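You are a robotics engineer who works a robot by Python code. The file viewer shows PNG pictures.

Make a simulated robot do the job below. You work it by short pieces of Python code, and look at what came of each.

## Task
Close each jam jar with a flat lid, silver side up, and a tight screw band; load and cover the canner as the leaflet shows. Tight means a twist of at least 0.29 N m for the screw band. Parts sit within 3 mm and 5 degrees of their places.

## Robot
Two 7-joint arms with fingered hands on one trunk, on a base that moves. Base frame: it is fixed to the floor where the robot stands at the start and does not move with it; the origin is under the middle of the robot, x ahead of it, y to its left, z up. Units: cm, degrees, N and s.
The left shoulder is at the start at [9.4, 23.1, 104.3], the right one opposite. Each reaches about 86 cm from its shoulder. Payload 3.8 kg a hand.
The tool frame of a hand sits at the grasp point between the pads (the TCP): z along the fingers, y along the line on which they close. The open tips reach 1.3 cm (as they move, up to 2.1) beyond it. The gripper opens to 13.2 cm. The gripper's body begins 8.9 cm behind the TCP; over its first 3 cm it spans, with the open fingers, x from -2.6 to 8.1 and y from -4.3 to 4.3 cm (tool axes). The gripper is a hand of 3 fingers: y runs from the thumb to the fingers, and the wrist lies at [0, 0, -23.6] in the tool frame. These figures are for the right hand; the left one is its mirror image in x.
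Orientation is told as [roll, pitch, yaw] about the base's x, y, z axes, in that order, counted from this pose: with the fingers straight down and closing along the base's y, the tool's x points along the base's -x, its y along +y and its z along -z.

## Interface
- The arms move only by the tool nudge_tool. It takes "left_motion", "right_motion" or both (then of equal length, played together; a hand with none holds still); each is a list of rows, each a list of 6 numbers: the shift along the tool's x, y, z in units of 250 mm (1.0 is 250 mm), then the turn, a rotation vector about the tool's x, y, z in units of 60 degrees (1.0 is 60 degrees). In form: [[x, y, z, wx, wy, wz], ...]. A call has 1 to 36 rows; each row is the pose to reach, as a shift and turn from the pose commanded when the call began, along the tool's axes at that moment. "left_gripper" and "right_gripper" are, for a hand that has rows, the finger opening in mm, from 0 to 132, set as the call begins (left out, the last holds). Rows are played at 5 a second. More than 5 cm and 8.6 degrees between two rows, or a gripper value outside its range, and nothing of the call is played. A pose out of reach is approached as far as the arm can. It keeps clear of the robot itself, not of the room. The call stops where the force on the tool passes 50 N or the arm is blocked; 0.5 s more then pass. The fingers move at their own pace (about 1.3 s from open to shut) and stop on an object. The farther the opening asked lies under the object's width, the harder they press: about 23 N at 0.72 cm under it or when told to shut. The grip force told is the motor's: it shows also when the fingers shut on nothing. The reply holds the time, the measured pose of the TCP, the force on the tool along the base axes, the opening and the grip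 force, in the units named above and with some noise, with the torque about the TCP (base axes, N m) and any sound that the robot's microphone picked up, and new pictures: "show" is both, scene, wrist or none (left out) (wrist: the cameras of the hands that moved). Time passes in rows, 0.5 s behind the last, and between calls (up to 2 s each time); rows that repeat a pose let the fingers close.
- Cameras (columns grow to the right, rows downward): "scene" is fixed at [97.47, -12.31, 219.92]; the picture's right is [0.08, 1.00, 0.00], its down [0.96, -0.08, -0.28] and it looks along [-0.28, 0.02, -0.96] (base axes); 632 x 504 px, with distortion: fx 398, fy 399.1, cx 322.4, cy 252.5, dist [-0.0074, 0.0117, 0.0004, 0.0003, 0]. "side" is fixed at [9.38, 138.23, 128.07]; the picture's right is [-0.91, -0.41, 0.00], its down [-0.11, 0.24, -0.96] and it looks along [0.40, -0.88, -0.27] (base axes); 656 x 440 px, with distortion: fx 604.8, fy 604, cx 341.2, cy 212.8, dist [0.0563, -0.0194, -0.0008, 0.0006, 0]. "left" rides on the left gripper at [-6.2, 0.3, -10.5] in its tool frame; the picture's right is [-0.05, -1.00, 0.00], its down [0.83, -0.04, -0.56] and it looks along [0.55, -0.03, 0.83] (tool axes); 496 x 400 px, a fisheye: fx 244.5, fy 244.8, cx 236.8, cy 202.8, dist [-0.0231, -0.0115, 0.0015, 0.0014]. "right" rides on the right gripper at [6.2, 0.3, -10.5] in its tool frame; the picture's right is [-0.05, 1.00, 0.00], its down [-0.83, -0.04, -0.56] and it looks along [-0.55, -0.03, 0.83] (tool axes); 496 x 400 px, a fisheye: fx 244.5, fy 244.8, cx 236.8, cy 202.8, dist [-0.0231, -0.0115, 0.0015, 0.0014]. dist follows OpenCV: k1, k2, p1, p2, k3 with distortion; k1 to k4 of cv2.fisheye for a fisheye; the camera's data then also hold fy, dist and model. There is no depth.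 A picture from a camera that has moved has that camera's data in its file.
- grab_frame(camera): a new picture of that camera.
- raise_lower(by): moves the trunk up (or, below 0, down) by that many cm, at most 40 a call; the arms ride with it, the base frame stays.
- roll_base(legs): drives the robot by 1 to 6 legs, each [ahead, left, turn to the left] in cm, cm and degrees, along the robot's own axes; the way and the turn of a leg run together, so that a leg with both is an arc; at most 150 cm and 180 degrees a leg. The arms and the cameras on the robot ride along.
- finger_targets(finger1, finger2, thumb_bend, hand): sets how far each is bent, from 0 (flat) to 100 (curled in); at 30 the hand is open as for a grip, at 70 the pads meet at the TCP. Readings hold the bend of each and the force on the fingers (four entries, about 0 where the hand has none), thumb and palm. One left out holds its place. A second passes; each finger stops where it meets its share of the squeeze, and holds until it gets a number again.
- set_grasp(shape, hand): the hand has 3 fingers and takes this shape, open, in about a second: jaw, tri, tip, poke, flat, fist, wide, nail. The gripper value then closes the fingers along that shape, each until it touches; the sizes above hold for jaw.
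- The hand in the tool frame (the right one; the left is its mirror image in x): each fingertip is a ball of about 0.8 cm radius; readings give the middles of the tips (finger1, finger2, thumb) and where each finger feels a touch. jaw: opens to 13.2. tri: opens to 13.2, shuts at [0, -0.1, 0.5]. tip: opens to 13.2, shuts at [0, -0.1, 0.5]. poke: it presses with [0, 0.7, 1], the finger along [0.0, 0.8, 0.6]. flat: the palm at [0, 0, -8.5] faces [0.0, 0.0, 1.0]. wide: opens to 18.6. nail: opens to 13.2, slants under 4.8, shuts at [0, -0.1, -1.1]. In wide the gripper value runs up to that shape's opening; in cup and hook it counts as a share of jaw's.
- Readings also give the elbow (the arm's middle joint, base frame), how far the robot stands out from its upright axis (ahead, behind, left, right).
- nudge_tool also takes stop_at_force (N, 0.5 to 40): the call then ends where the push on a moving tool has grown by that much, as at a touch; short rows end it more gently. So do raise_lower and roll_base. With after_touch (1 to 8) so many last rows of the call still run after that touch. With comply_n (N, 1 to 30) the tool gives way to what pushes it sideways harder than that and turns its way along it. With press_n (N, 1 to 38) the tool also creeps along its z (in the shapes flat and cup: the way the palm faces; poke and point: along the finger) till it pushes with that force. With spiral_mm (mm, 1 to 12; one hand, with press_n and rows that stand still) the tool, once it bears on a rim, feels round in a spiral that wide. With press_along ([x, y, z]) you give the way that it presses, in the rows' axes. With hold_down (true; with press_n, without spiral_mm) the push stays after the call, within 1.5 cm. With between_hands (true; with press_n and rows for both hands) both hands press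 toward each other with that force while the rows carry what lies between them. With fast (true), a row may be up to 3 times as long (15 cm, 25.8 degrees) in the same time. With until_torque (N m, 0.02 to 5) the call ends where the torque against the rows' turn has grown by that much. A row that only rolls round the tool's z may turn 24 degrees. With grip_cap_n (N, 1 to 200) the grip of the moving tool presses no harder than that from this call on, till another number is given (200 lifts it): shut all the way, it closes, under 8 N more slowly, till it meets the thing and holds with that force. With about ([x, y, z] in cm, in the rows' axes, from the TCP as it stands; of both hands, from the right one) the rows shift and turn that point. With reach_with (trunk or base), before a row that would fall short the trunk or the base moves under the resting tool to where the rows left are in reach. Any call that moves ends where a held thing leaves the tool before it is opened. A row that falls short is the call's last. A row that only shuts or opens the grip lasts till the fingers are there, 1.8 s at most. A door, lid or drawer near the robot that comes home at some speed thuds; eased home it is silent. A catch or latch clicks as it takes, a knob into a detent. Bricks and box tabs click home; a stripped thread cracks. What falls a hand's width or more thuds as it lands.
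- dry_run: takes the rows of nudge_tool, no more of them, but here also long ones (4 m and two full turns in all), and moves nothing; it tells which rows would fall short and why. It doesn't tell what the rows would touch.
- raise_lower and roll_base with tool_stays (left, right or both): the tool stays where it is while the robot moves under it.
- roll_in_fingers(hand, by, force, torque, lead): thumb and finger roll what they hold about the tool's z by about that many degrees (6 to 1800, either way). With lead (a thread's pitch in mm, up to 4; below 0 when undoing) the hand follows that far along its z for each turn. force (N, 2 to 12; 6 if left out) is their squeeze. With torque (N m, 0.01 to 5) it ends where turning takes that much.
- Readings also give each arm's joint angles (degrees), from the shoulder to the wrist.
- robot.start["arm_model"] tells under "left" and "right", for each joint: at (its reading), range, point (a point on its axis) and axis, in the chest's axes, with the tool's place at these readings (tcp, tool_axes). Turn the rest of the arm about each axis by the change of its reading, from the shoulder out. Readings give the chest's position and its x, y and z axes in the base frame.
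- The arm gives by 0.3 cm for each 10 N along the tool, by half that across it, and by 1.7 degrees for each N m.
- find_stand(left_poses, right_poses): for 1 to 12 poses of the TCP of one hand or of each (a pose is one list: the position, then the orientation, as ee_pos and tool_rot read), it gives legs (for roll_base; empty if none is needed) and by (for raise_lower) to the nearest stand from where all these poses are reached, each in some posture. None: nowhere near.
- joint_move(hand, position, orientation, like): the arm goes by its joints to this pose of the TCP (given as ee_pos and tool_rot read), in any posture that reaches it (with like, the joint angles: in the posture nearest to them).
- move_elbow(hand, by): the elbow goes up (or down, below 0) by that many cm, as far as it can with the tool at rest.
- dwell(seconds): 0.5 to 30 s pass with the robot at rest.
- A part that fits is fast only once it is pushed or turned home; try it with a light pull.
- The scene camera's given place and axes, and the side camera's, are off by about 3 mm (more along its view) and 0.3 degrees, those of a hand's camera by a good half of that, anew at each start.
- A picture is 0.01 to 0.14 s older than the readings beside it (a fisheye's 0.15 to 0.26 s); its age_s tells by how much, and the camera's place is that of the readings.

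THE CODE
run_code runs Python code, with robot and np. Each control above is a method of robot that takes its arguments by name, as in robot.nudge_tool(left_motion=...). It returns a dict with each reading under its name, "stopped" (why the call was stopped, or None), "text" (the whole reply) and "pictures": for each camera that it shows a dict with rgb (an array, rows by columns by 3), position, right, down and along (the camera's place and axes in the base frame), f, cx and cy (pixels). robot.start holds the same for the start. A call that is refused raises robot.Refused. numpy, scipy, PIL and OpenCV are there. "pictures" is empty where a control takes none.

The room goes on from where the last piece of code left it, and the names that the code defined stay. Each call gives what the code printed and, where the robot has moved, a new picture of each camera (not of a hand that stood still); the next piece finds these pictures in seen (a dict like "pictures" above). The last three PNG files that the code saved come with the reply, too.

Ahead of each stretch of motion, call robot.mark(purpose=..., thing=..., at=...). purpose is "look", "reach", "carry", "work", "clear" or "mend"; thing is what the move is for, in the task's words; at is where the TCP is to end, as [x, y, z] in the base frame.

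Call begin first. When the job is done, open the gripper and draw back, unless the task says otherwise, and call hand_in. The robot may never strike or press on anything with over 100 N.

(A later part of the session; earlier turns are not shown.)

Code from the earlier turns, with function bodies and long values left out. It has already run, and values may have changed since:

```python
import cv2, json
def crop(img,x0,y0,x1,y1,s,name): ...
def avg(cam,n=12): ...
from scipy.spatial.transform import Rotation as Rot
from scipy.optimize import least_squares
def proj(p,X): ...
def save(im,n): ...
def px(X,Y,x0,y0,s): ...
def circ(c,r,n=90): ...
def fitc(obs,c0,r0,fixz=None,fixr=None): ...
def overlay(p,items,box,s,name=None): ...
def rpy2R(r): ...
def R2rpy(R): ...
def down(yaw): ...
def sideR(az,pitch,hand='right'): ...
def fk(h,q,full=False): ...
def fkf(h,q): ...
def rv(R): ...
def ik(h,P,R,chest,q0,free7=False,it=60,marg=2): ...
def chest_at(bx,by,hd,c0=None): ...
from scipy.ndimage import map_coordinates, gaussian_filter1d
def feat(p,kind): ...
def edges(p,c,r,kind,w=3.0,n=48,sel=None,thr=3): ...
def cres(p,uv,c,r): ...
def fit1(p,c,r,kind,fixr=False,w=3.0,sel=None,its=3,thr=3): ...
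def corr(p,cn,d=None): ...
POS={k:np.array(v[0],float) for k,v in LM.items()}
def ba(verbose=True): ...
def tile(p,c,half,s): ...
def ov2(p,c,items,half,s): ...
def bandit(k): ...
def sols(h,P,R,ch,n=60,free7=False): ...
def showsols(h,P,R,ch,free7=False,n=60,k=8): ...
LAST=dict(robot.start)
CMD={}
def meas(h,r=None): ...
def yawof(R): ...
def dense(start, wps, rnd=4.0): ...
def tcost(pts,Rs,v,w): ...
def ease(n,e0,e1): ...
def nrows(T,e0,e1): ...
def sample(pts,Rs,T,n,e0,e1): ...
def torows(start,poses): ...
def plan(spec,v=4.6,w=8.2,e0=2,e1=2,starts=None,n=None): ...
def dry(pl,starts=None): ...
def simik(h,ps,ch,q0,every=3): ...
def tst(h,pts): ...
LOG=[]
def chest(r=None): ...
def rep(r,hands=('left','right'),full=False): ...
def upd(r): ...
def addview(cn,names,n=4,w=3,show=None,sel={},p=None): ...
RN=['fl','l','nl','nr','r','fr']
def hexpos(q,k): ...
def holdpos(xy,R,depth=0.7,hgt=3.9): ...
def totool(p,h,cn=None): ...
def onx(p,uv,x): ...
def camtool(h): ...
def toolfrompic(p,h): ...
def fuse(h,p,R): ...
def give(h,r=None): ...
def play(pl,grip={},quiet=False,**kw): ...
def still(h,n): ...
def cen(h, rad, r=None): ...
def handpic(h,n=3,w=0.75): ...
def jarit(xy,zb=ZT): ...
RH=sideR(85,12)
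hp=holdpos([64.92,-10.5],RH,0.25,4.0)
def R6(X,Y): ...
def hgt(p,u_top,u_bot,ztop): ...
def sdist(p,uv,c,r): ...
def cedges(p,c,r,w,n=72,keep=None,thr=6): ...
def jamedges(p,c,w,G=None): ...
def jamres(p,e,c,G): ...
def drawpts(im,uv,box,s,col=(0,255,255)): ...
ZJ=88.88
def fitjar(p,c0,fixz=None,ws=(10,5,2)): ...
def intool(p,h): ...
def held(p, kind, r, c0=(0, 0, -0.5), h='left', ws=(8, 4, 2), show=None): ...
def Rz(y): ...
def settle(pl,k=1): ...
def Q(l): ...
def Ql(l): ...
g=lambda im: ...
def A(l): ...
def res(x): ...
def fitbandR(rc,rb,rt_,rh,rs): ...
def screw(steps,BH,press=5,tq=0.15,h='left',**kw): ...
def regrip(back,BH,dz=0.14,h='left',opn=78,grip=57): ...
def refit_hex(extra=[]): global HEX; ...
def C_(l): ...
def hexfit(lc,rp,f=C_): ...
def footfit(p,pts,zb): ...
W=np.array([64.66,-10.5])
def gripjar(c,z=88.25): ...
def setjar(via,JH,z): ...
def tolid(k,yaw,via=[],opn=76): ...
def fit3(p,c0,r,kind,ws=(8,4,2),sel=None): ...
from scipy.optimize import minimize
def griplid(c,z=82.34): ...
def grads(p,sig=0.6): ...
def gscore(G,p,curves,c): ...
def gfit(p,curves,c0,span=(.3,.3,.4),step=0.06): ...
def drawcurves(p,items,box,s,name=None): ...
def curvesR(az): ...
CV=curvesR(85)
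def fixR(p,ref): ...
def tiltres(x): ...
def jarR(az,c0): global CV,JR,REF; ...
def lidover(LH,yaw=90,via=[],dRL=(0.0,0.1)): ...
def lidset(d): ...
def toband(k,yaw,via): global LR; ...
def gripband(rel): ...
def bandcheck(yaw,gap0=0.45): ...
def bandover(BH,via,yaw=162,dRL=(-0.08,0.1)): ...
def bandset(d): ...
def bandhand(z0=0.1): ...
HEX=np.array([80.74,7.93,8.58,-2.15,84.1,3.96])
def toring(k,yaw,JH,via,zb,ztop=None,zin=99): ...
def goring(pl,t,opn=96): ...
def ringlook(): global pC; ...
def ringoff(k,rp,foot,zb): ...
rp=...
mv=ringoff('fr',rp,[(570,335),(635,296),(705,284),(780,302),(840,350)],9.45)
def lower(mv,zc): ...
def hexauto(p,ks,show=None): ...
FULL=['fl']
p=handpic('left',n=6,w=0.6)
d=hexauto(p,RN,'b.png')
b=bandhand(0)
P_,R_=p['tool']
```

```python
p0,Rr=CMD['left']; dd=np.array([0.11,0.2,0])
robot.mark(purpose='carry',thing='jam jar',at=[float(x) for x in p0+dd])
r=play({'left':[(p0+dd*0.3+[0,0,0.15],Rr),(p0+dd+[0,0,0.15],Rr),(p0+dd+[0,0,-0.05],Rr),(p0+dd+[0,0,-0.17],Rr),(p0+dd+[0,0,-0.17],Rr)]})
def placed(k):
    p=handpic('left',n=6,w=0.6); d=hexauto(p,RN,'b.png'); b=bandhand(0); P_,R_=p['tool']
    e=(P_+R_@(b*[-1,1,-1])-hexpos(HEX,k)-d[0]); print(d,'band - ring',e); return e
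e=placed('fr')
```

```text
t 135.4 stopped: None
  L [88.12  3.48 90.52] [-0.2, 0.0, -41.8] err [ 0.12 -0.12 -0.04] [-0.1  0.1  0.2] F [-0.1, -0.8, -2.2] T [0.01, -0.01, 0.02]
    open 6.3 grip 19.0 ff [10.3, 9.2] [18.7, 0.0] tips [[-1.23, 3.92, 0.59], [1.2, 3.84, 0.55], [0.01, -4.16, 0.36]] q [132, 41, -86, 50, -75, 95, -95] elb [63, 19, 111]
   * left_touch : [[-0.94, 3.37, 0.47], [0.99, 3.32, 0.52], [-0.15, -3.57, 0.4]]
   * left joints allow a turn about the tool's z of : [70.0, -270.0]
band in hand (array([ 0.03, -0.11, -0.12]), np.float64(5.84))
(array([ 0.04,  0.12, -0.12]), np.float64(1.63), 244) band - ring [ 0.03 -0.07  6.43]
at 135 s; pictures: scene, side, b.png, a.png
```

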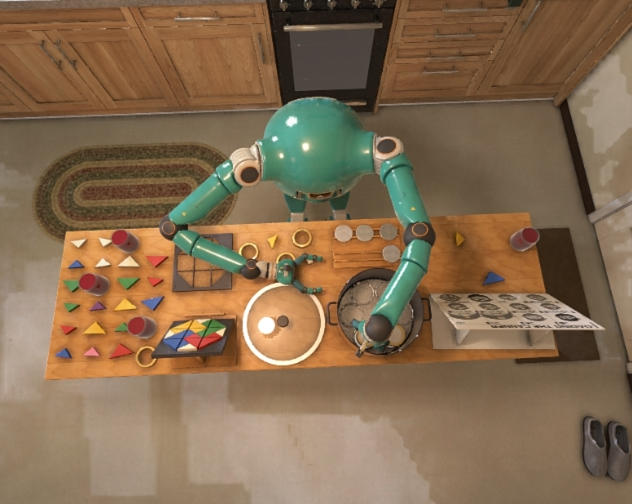

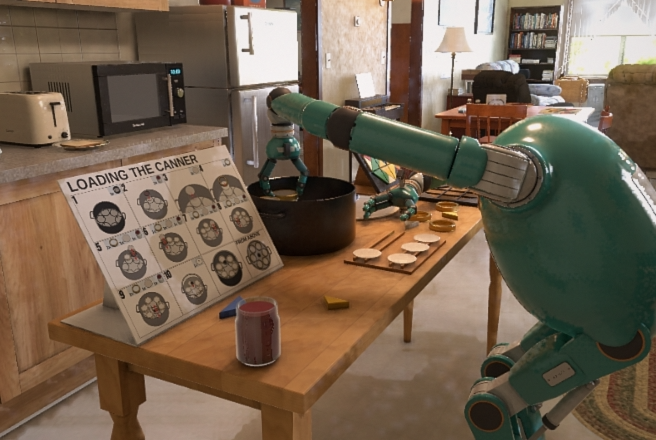

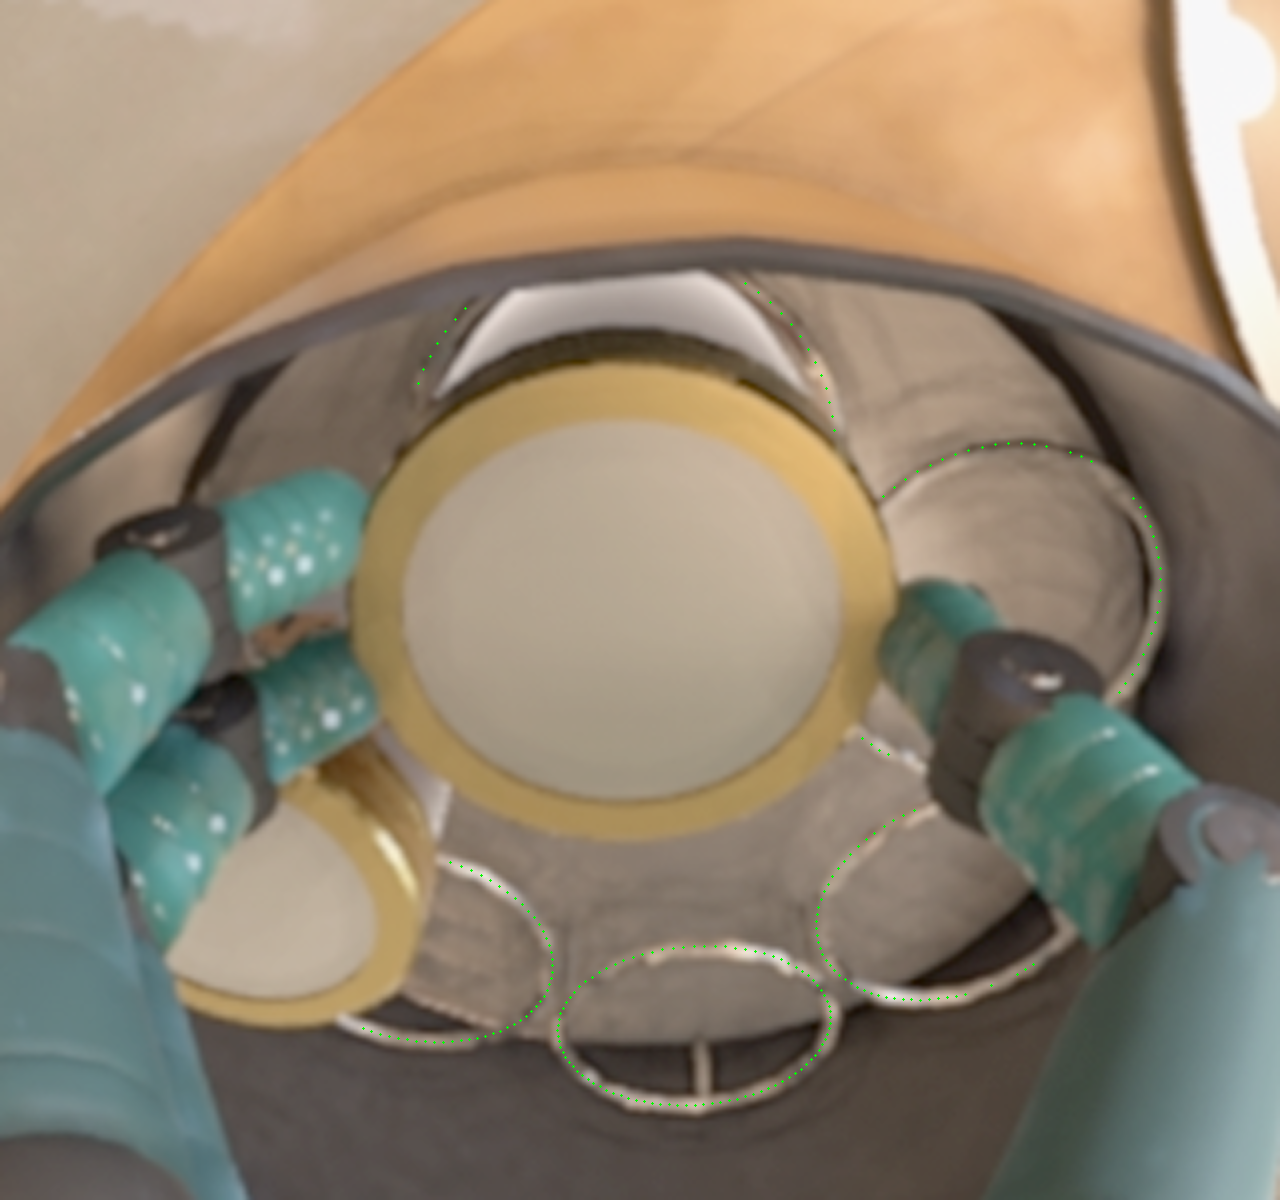

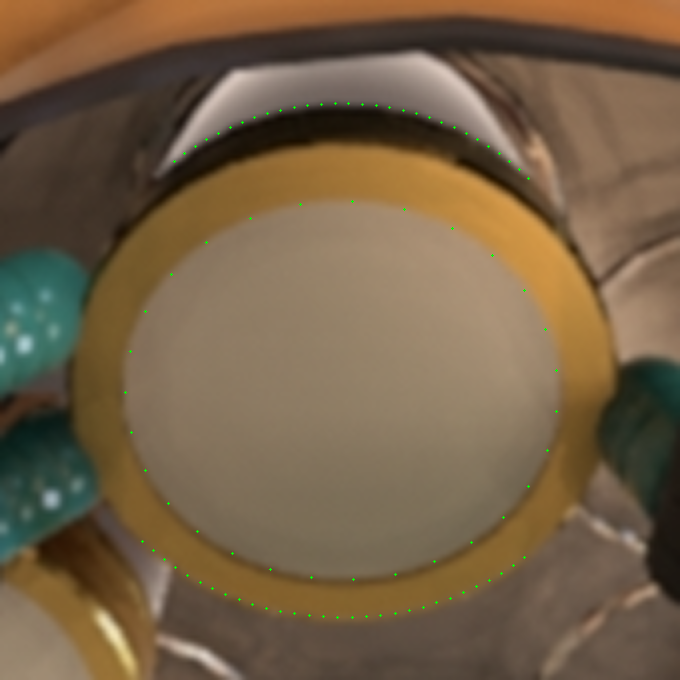

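```python
def resync(h='left',n=2):
    Rs=Rot.from_matrix([meas(h,l)[1] for l in LOG[-n:]]).mean().as_matrix(); CMD[h]=(CMD[h][0],Rs)
def leave(opn=70):
    robot.mark(purpose='clear',thing='jam jar',at=[float(x) for x in CMD['left'][0]+[0,0,6]])
    r=play({'left':still('left',1)},grip={'left':opn}); resync()
def tojar(k,via):
    p0=CMD['left'][0]; c=POS[k]
    robot.mark(purpose='reach',thing='jam jar',at=[float(c[0]),float(c[1]),88.25])
    pl=settle(plan({'left':[([p0[0],p0[1],97.5],0,3.5)]+via+[([c[0],c[1],95],down(0),2.5),([c[0],c[1],91.5],down(0))]},e1=2))
    d=dry(pl).split('\n')[0]; print(d,len(pl['left'])); assert d.startswith('every')
    r=play(pl); p=handpic('left'); f=fitjar(corr(p,'left'),np.r_[c[:2],ZJ]); print(f,c,p['tool'][0]); return f[0]-p['tool'][0]
leave()
FULL=['fl','fr']
rel=tojar('J3',[([70,14,97],None,8),([62,40,95.5],None,8)])
def scenecheck(ks):
    ps=avg('scene',10); pc=corr(ps,'scene'); it=[]
    cv=[(0,2.72,0,360,1),(-0.05,3.5,0,360,1)]
    for k in ks:
        c=hexpos(HEX,k); f=gfit(pc,cv,np.r_[c[:2],90.5],span=(.6,.6,0),step=.08); print(k,(f[0]-c)[:2],f[1]); it.append((cv,f[0],(0,255,0)))
    drawcurves(pc,it,(315,255,445,365),8,'a.png')
scenecheck(FULL)
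```

```text
t 136.2 stopped: None
  L [88.18  3.62 90.55] [-0.2, 0.0, -41.8] err [ 0.12  0.07 -0.02] [-0.1  0.1  0.2] F [-0.3, 0.8, -0.9] T [0.01, 0.01, 0.04]
    open 6.97 grip 0.1 ff [0.0, 0.0] [0.1, 0.0] tips [[-1.23, 4.2, 0.47], [1.21, 4.09, 0.69], [-0.03, -4.56, 0.45]] q [132, 41, -86, 50, -75, 95, -95] elb [63, 19, 111]
   * left_mean force : [-0.51, 0.25, -0.08]
   * right_mean force : [0.36, 0.3, -0.42]
   * left joints allow a turn about the tool's z of : [70.0, -270.0]
every row is in reach 21
t 140.8 stopped: None
  L [57.79 64.36 91.48] [-0.2, 0.0, 0.0] err [-0.25 -0.1  -0.02] [-0.2 -0.   0. ] F [0.1, -0.5, 0.9] T [0.02, -0.01, 0.01]
    open 7.0 grip 0.2 ff [0.1, 0.0] [0.1, 0.1] tips [[-1.23, 4.2, 0.47], [1.21, 4.32, 0.57], [-0.03, -4.56, 0.45]] q [120, 117, -91, 58, -77, 97, -122] elb [34, 46, 111]
   * left joints allow a turn about the tool's z of : [50.0, -290.0]
(array([58.08, 64.49, 88.83]), (37, 0), 0.09) [58.04 64.46 88.23] [57.94 64.39 91.47]
fl [0.31 0.09] 3.63
fr [ 0.45 -0.13] 3.75
at 141 s; pictures: scene, left, side, a.png
```

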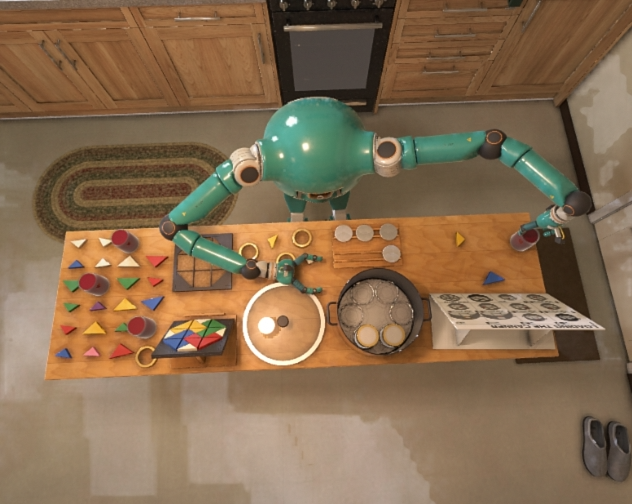

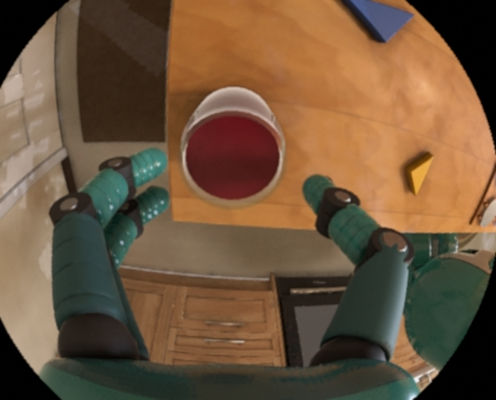

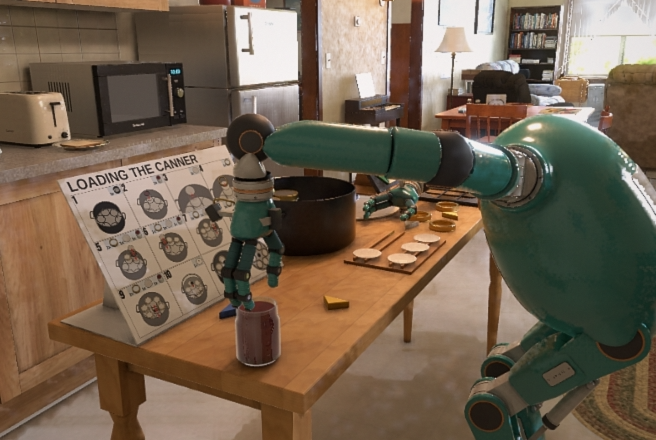

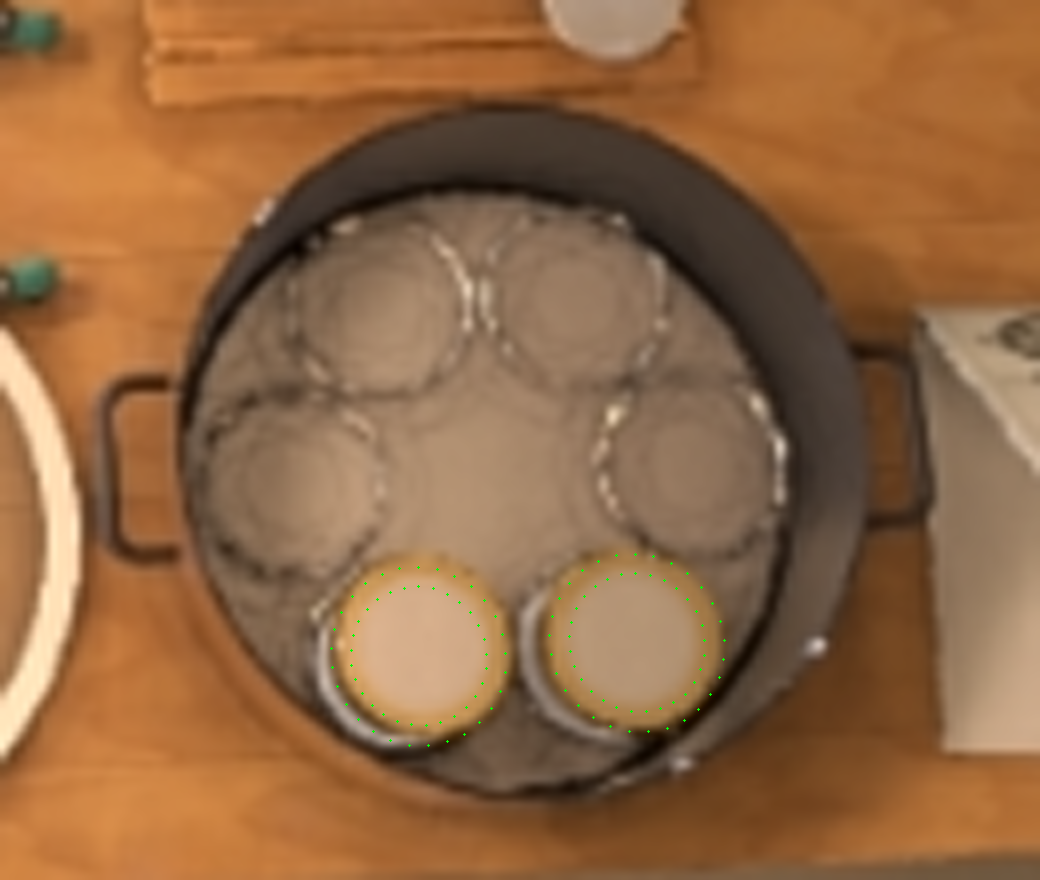

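```python
def scenecheck(ks,name='a.png'):
    ps=avg('scene',10); pc=corr(ps,'scene'); im=ps['rgbf']; Y=((im[...,1]-im[...,2])/(im.sum(2)+60)).astype(np.float32); it=[]
    for k in ks:
        c=np.r_[hexpos(HEX,k)[:2],90.45]
        def s_(d):
            f=lambda r:np.mean(map_coordinates(Y,proj(pc,circ(c+[d[0],d[1],0],r,72))[:,::-1].T,order=1))
            return -(f(3.12)+0.5*f(2.95)+0.5*f(3.3))
        s=minimize(s_,[0,0],method='Nelder-Mead',options=dict(initial_simplex=[[0,0],[.2,0],[0,.2]],xatol=.003,fatol=1e-7)); print(k,s.x,end='; ')
        it.append(([(0,2.72,0,360,1),(0,3.5,0,360,1)],c+[*s.x,0],(0,255,0)))
    print(); drawcurves(pc,it,(315,255,445,365),8,name)
scenecheck(FULL)
JH=gripjar((CMD['left'][0]+rel)[:2])
```

```text
fl [ 0.17 -0.14]; fr [0.05 0.06]; 
t 143.1 stopped: None
  L [57.98 64.31 88.  ] [-0.2, 0.0, -0.1] err [-0.11 -0.19 -0.21] [-0.2  0.  -0.1] F [0.3, -1.2, 0.7] T [-0.02, 0.0, -0.02]
    open 5.59 grip 19.6 ff [10.6, 9.6] [20.5, 0.0] tips [[-1.21, 3.69, 0.5], [1.17, 3.62, 0.51], [-0.03, -3.59, 0.38]] q [123, 117, -99, 61, -74, 92, -121] elb [34, 47, 110]
   * left_mean force : [0.11, -0.3, -0.11]
   * left_touch : [[-0.89, 3.27, 0.42], [1.03, 3.11, 0.47], [-0.01, -3.02, 0.21]]
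   * right_mean force : [0.36, 0.17, -0.01]
   * left joints allow a turn about the tool's z of : [50.0, -290.0]
jar in hand (array([0.02, 0.08, 0.83]), (41, 11), 0.1)
at 143 s; pictures: scene, left, side, a.png
```

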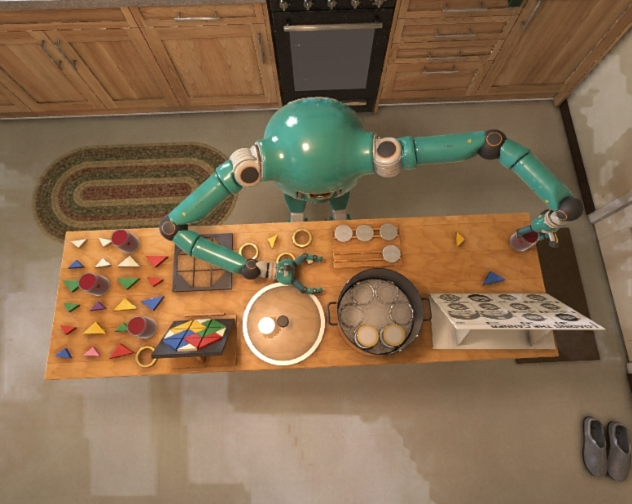

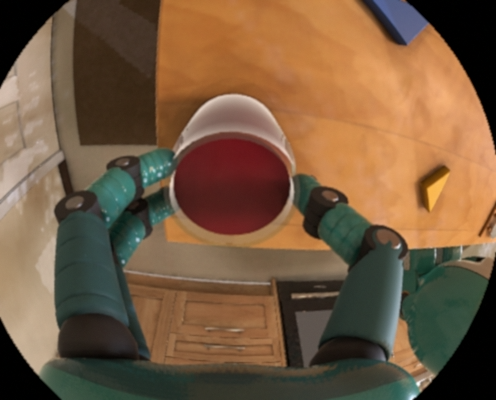

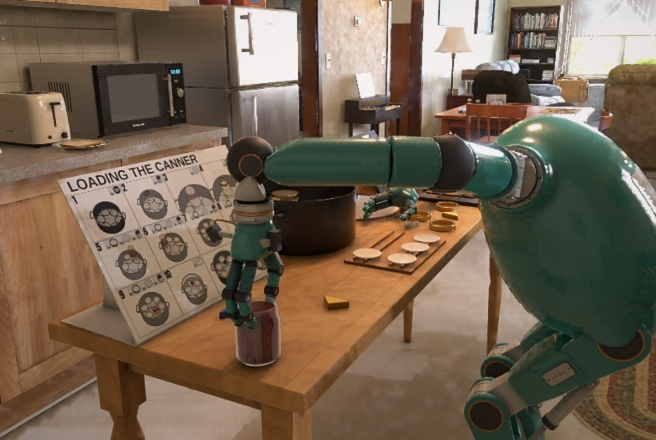

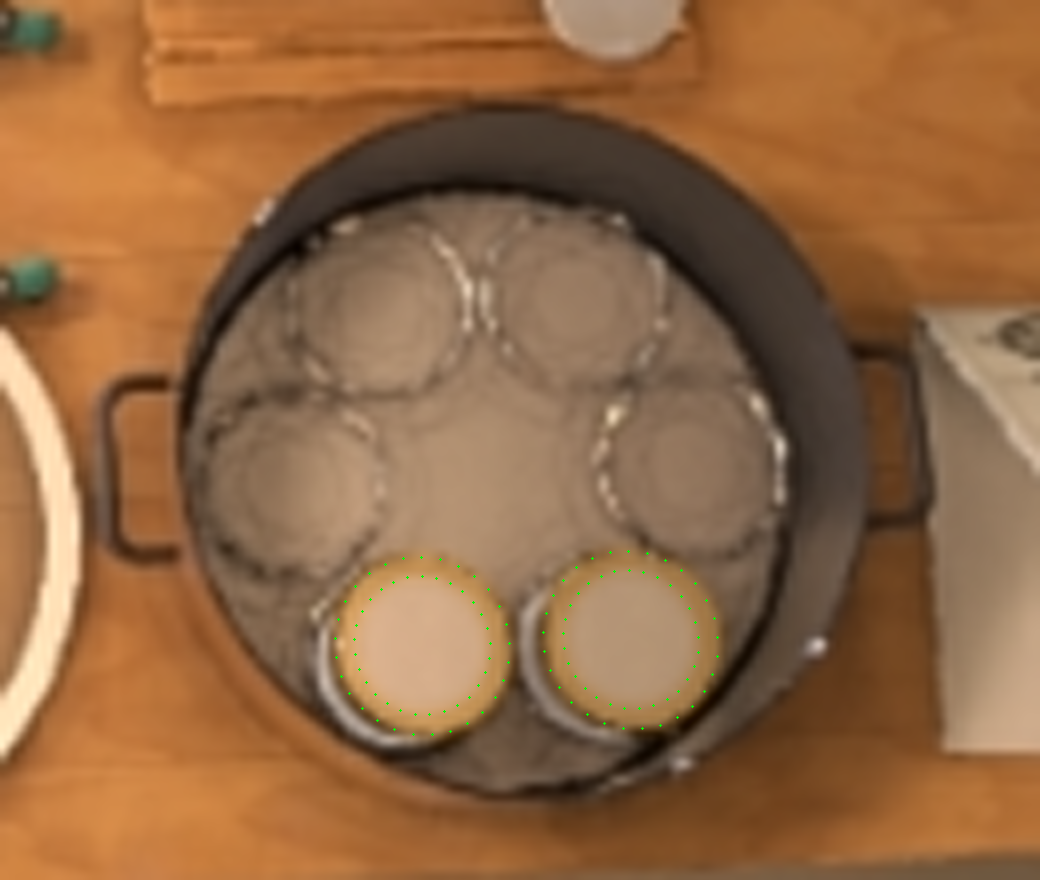

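```python
CMD['right']=(np.mean([meas('right',l)[0] for l in LOG[-4:]],0),CMD['right'][1]); resync('right',4); print(CMD['right'][0],R2rpy(CMD['right'][1]),hp)
hp=holdpos([64.92,-10.5],RH,0.25,4.0)
def setjar(via,JH,z):
    t=W-JH[:2]; p0=CMD['left'][0]
    robot.mark(purpose='carry',thing='jam jar',at=[float(t[0]),float(t[1]),z])
    pl=plan({'left':[([p0[0],p0[1],z+4.5],None,3)]+via+[([t[0],t[1],97],None,3.5),([t[0],t[1],z+0.6],down(0))],'right':[(hp,RH)]},v=4.2,e0=3,e1=3)
    pl['left']+=[(np.r_[t,z+0.2],down(0)),(np.r_[t,z],down(0))]; pl['right']+=[pl['right'][-1]]*2
    d=dry(pl).split('\n')[0]; print(d,len(pl['left'])); assert d.startswith('every')
    return play(pl)
r=setjar([([59.5,14,95],None,9)],JH,87.97)
if not r['stopped'] and -3.5<LAST['left_wrist_force'][2]<8:
    robot.mark(purpose='clear',thing='jam jar',at=[float(W[0]),float(W[1]),92.5])
    r=play({'left':still('left',1)},grip={'left':76},quiet=True)
    pa=handpic('left'); print('jar',fitjar(corr(pa,'left'),np.r_[W,ZJ]))
    r=tolid('f2',55,via=[([60,5,92],None,5)])
    pb=handpic('left'); f=fit3(corr(pb,'left'),POS['f2'],3.27,'lid'); print('lid',f,POS['f2'],pb['tool'][0]); rel=f[0]-pb['tool'][0]
```

```text
[ 65.   -10.68  83.42] [  0.45  78.   -95.5 ] [ 64.9  -10.74  83.6 ]
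every row is in reach 26
t 148.7 stopped: None
  L [ 64.74 -10.65  88.2 ] [-0.2, -0.1, 0.0] err [ 0.1  -0.07  0.23] [-0.2 -0.1 -0. ] F [-1.5, -0.8, 1.5] T [0.09, 0.02, -0.01]
    open 5.54 grip 17.7 ff [9.5, 8.8] [17.6, 0.0] tips [[-1.21, 3.69, 0.5], [1.17, 3.62, 0.51], [0.04, -3.55, 0.41]] q [139, 43, -86, 104, -70, 83, -1] elb [62, 19, 115]
  R [ 64.99 -10.68  83.98] [0.6, 78.0, -94.6] err [ 0.09  0.06 -0.02] [-0.  -0.1 -0.2] F [0.0, 0.0, -0.5] T [0.0, 0.01, 0.01]
    open 9.4 grip 0.1 ff [0.1, 0.0] [0.0, 0.1] tips [[1.25, 5.61, 0.51], [-1.18, 5.58, 0.5], [-0.08, -5.72, 0.36]] q [64, 75, -47, 124, 141, -23, 16] elb [47, -59, 92]
   * left_touch : [[-0.85, 3.24, 0.49], [0.98, 3.06, 0.52], [-0.01, -3.01, 0.47]]
   * left joints allow a turn about the tool's z of : [170.0, -190.0]
   * right joints allow a turn about the tool's z of : [170.0, -210.0]
jar (array([ 64.78, -10.58,  88.86]), (41, 11), 0.2)
every row is in reach 12
t 153.4 stopped: None
  L [58.99 16.22 84.4 ] [0.1, 0.2, 54.9] err [-0.04 -0.1  -0.1 ] [-0.1  0.2 -0.1] F [1.4, -0.2, 0.1] T [0.0, -0.01, 0.02]
    open 7.51 grip 0.0 ff [0.1, 0.1] [0.0, 0.0] tips [[-1.2, 4.6, 0.54], [1.2, 4.58, 0.51], [-0.04, -4.72, 0.45]] q [133, 95, -93, 138, -76, 80, 34] elb [46, 43, 112]
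  R [ 65.01 -10.69  83.95] [0.3, 78.1, -94.7] err [ 0.09  0.03 -0.04] [ 0.1 -0.1  0. ] F [0.2, -0.6, 0.4] T [-0.02, 0.02, -0.01]
    open 6.27 grip 18.4 ff [8.9, 9.3] [17.7, 0.0] tips [[1.21, 3.69, 0.46], [-1.31, 3.71, 0.49], [-0.02, -4.29, 0.36]] q [64, 74, -47, 124, 141, -23, 15] elb [47, -59, 93]
   * right_touch : [[1.2, 3.09, 0.52], [-1.21, 3.18, 0.53], [0.07, -3.7, 0.37]]
   * left joints allow a turn about the tool's z of : [200.0, -140.0]
   * right joints allow a turn about the tool's z of : [170.0, -210.0]
lid (array([59.16, 16.3 , 82.01]), 72, 0.1) [59.03 16.32 81.86] [59.04 16.27 84.48]
at 153 s; pictures: scene, right, left, side
```

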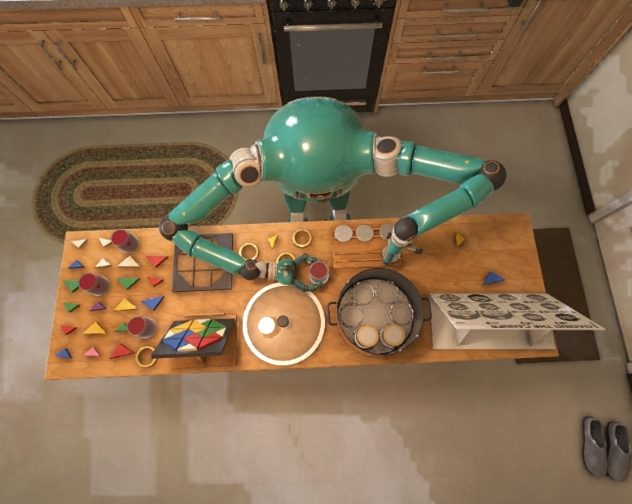

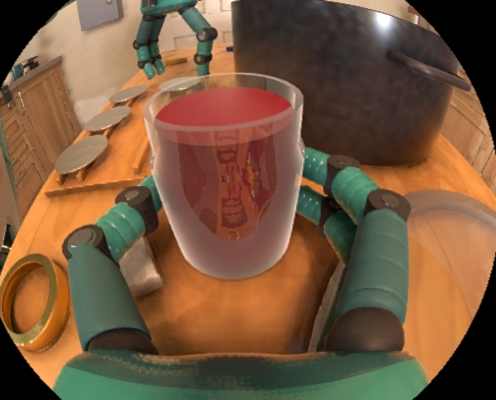

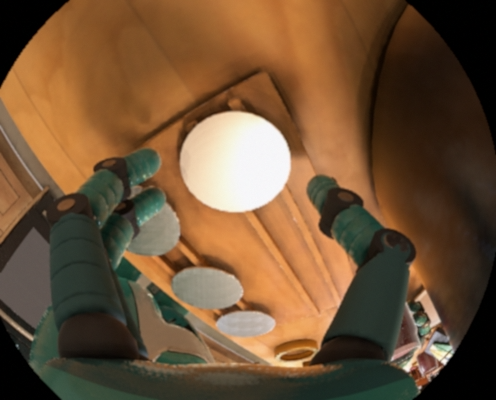

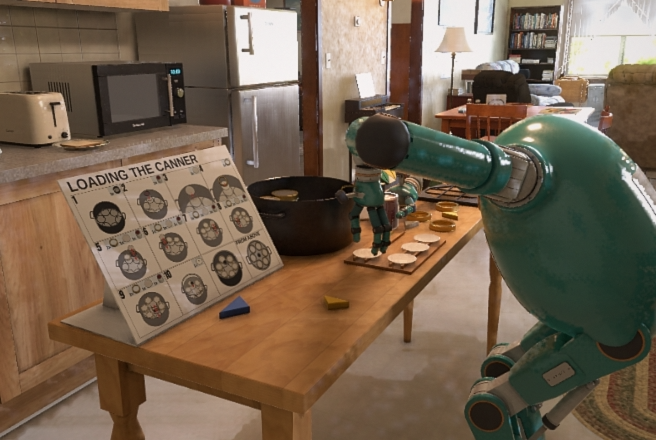

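```python
def griplid(rel,z=82.47):
    p0,Rr=CMD['left']; t=p0+rel-Rz(yawof(Rr))@np.array([-0.03,0.02,0]); t[2]=z
    r=play(settle(plan({'left':[(t,Rr)]},v=1.2,e0=0,e1=2)),quiet=True)
    p=handpic('left',w=1.0); f=held(p,'lid',3.27)[0]; print('down',LAST['left_ee_pos'],LAST['left_finger forces'],'lid at',f)
    if not(-0.68<f[2]<-0.47) or np.linalg.norm(f[:2])>0.22:
        t=CMD['left'][0]+Rz(yawof(Rr))@(f-[-0.03,0.02,-0.56]); r=play({'left':[(t,Rr)]},quiet=True); print('adjusted')
    r=play({'left':still('left',1)},grip={'left':54},grip_cap_n=4)
    p=handpic('left',w=1.0); f=held(p,'lid',3.27,show='a.png'); print('lid in hand',f); return f[0]
LH=griplid(rel)
jarR(85,[64.7,-10.6,89.06])
ok=(not LAST['stopped']) and LAST['left_finger_force']>2.5 and abs(LH[2]+0.55)<0.2
if ok: dl=lidover(LH,via=[([60.5,2,92.5],None,4)],dRL=(0.05,0.12))
```

```text
down [59.11, 16.38, 82.33] [0.0, 0.1, 0.0, 0.0, 0.0, 0.0] lid at [-0.06 -0.03 -0.61]
t 155.6 stopped: None
  L [59.11 16.37 82.36] [0.1, 0.2, 54.9] err [-0.05  0.02 -0.08] [-0.1  0.2 -0.1] F [-0.2, 0.7, 1.1] T [0.02, 0.02, 0.0]
    open 5.9 grip 4.4 ff [1.5, 1.7] [3.3, 0.1] tips [[-1.21, 3.85, 0.53], [1.18, 3.8, 0.47], [-0.02, -3.86, 0.42]] q [130, 94, -94, 138, -79, 78, 34] elb [46, 43, 112]
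   * left_mean force : [-0.1, 0.23, -0.02]
   * left_touch : [[-0.97, 3.17, 0.44], [0.87, 3.22, 0.44], [0.03, -3.1, 0.38]]
   * right_mean force : [0.53, -0.39, 0.21]
   * right_touch : [[1.13, 3.09, 0.5], [-1.25, 3.14, 0.48], [-0.03, -3.76, 0.41]]
   * left joints allow a turn about the tool's z of : [200.0, -130.0]
lid in hand (array([-0.02,  0.02, -0.4 ]), 50, 0.09)
jar in R [ 64.73 -10.53  88.92] (array([ 64.72, -10.57,  88.94]), np.float64(3.59))
every row is in reach 13
t 158.4 stopped: None
  L [ 64.92 -10.52  90.47] [-0.1, 0.1, 90.4] err [ 0.12 -0.09 -0.01] [-0.1 -0.1  0.4] F [-0.6, 0.3, 0.4] T [-0.04, -0.01, -0.01]
    open 5.9 grip 3.5 ff [1.7, 1.8] [3.5, 0.0] tips [[-1.21, 3.85, 0.53], [1.18, 3.8, 0.47], [-0.06, -3.79, 0.46]] q [146, 44, -91, 103, -64, 80, 86] elb [60, 19, 118]
   * left_touch : [[-0.96, 3.23, 0.54], [0.91, 3.15, 0.57], [0.14, -3.12, 0.45]]
   * right_touch : [[1.12, 3.12, 0.51], [-1.15, 3.28, 0.52], [-0.03, -3.68, 0.35]]
   * left joints allow a turn about the tool's z of : [260.0, -100.0]
jar (array([ 64.72, -10.56,  88.94]), np.float64(4.11)) lid (array([ 64.91, -10.84,  90.16]), np.float64(4.64)) d [ 0.19 -0.27  1.22]
at 158 s; pictures: scene, left, side, a.png, b.png
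```

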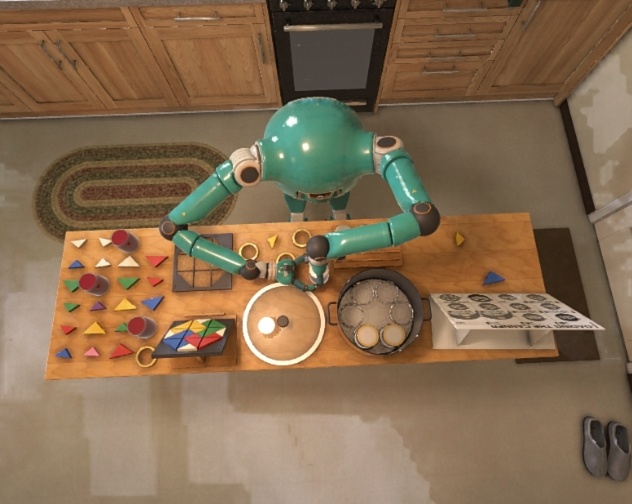

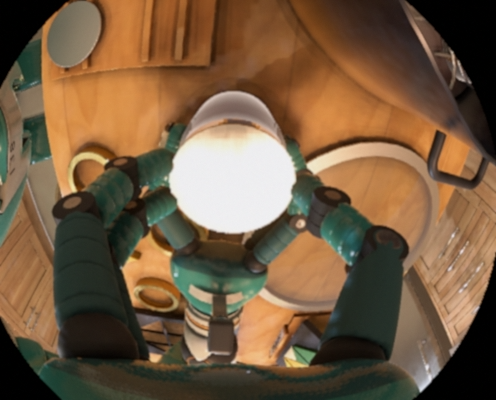

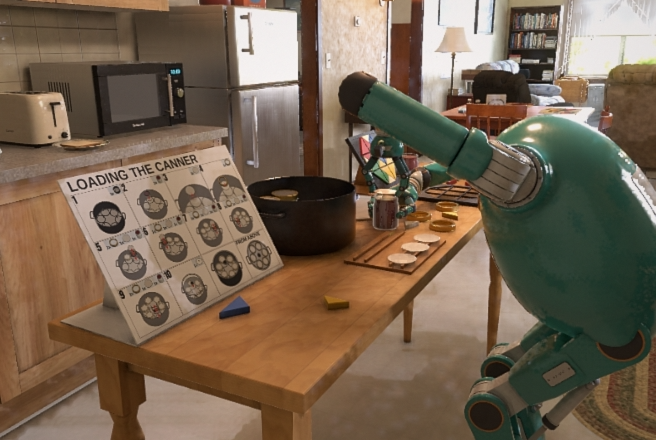

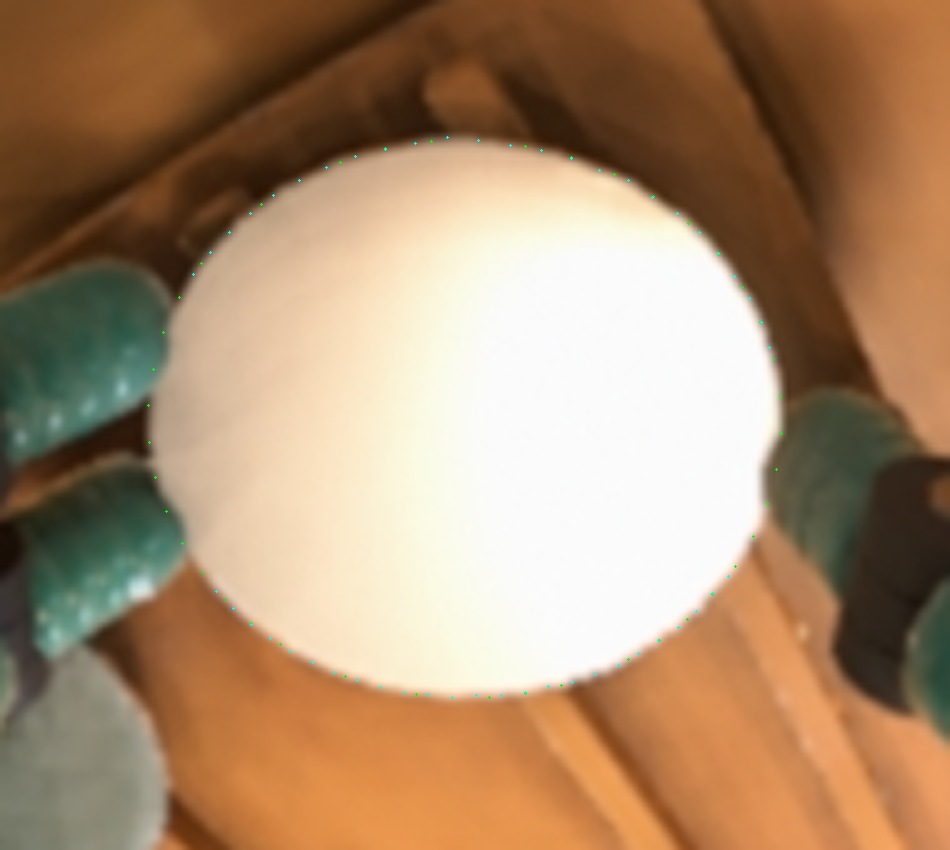

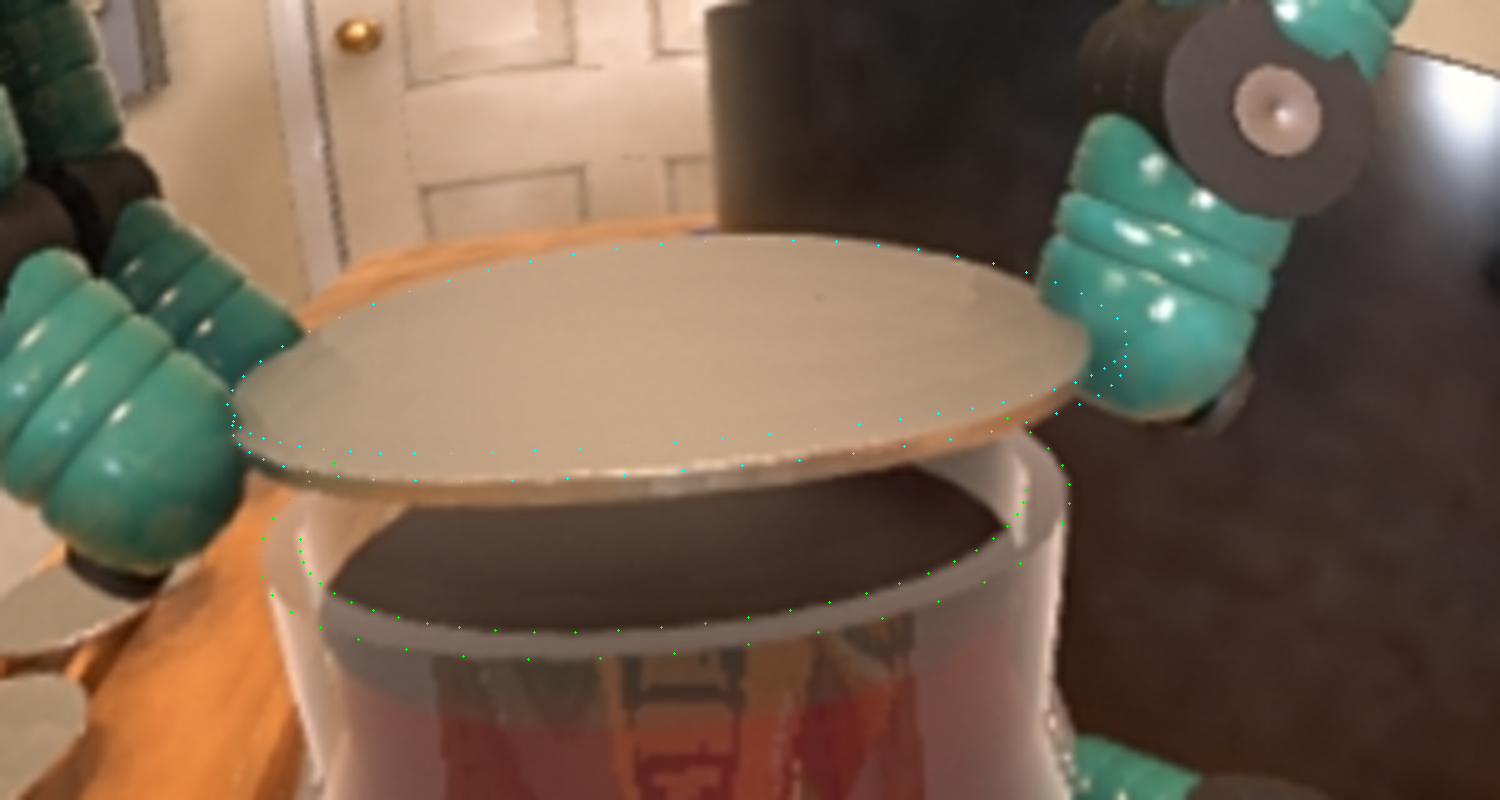

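```python
import inspect
a=fixR(handpic('right'),REF)
fl=gfit(a,CV['lid'],JR+[0,0,1.0],span=(.24,.3,.18)); print('lid',fl,'d',fl[0]-JR)
fj=gfit(a,CV['jar'],JR,span=(.08,.12,.08),step=.04); print(fj)
drawcurves(a,[(CV['jar'],JR,(0,255,0)),(CV['lid'],fl[0],(0,255,255))],(90,0,390,160),5,'b.png')
crop(g(a['rgb']),90,0,390,160,5,'a.png')
print(CV,CMD)
```

```text
lid (array([ 64.92, -10.86,  90.17]), np.float64(4.63)) d [ 0.2  -0.29  1.22]
(array([ 64.72, -10.56,  88.94]), np.float64(4.11))
{'jar': [(0, 3.2, 155, 375, 1), (0, 2.87, 190, 340, 1)], 'lid': [(0.16, 3.24, 335, 555, 1.5), (0, 3.24, 190, 340, 1), (0.16, 3.24, 205, 325, 0.5)], 'band': [(-1.6, 3.51, 225, 337, 1), (0, 3.43, 345, 435, 0.7), (0, 2.72, 275, 435, 1), (-0.15, 3.53, 320, 345, 0.5)]} {'left': (array([ 64.82, -10.44,  90.48]), array([[ 0., -1.,  0.],
       [-1., -0., -0.],
       [ 0., -0., -1.]])), 'right': (array([ 64.97, -10.7 ,  83.97]), array([[ 0.02,  1.  ,  0.09],
       [ 0.21, -0.09,  0.97],
       [ 0.98,  0.  , -0.21]]))}
at 158 s; pictures: b.png, a.png
```

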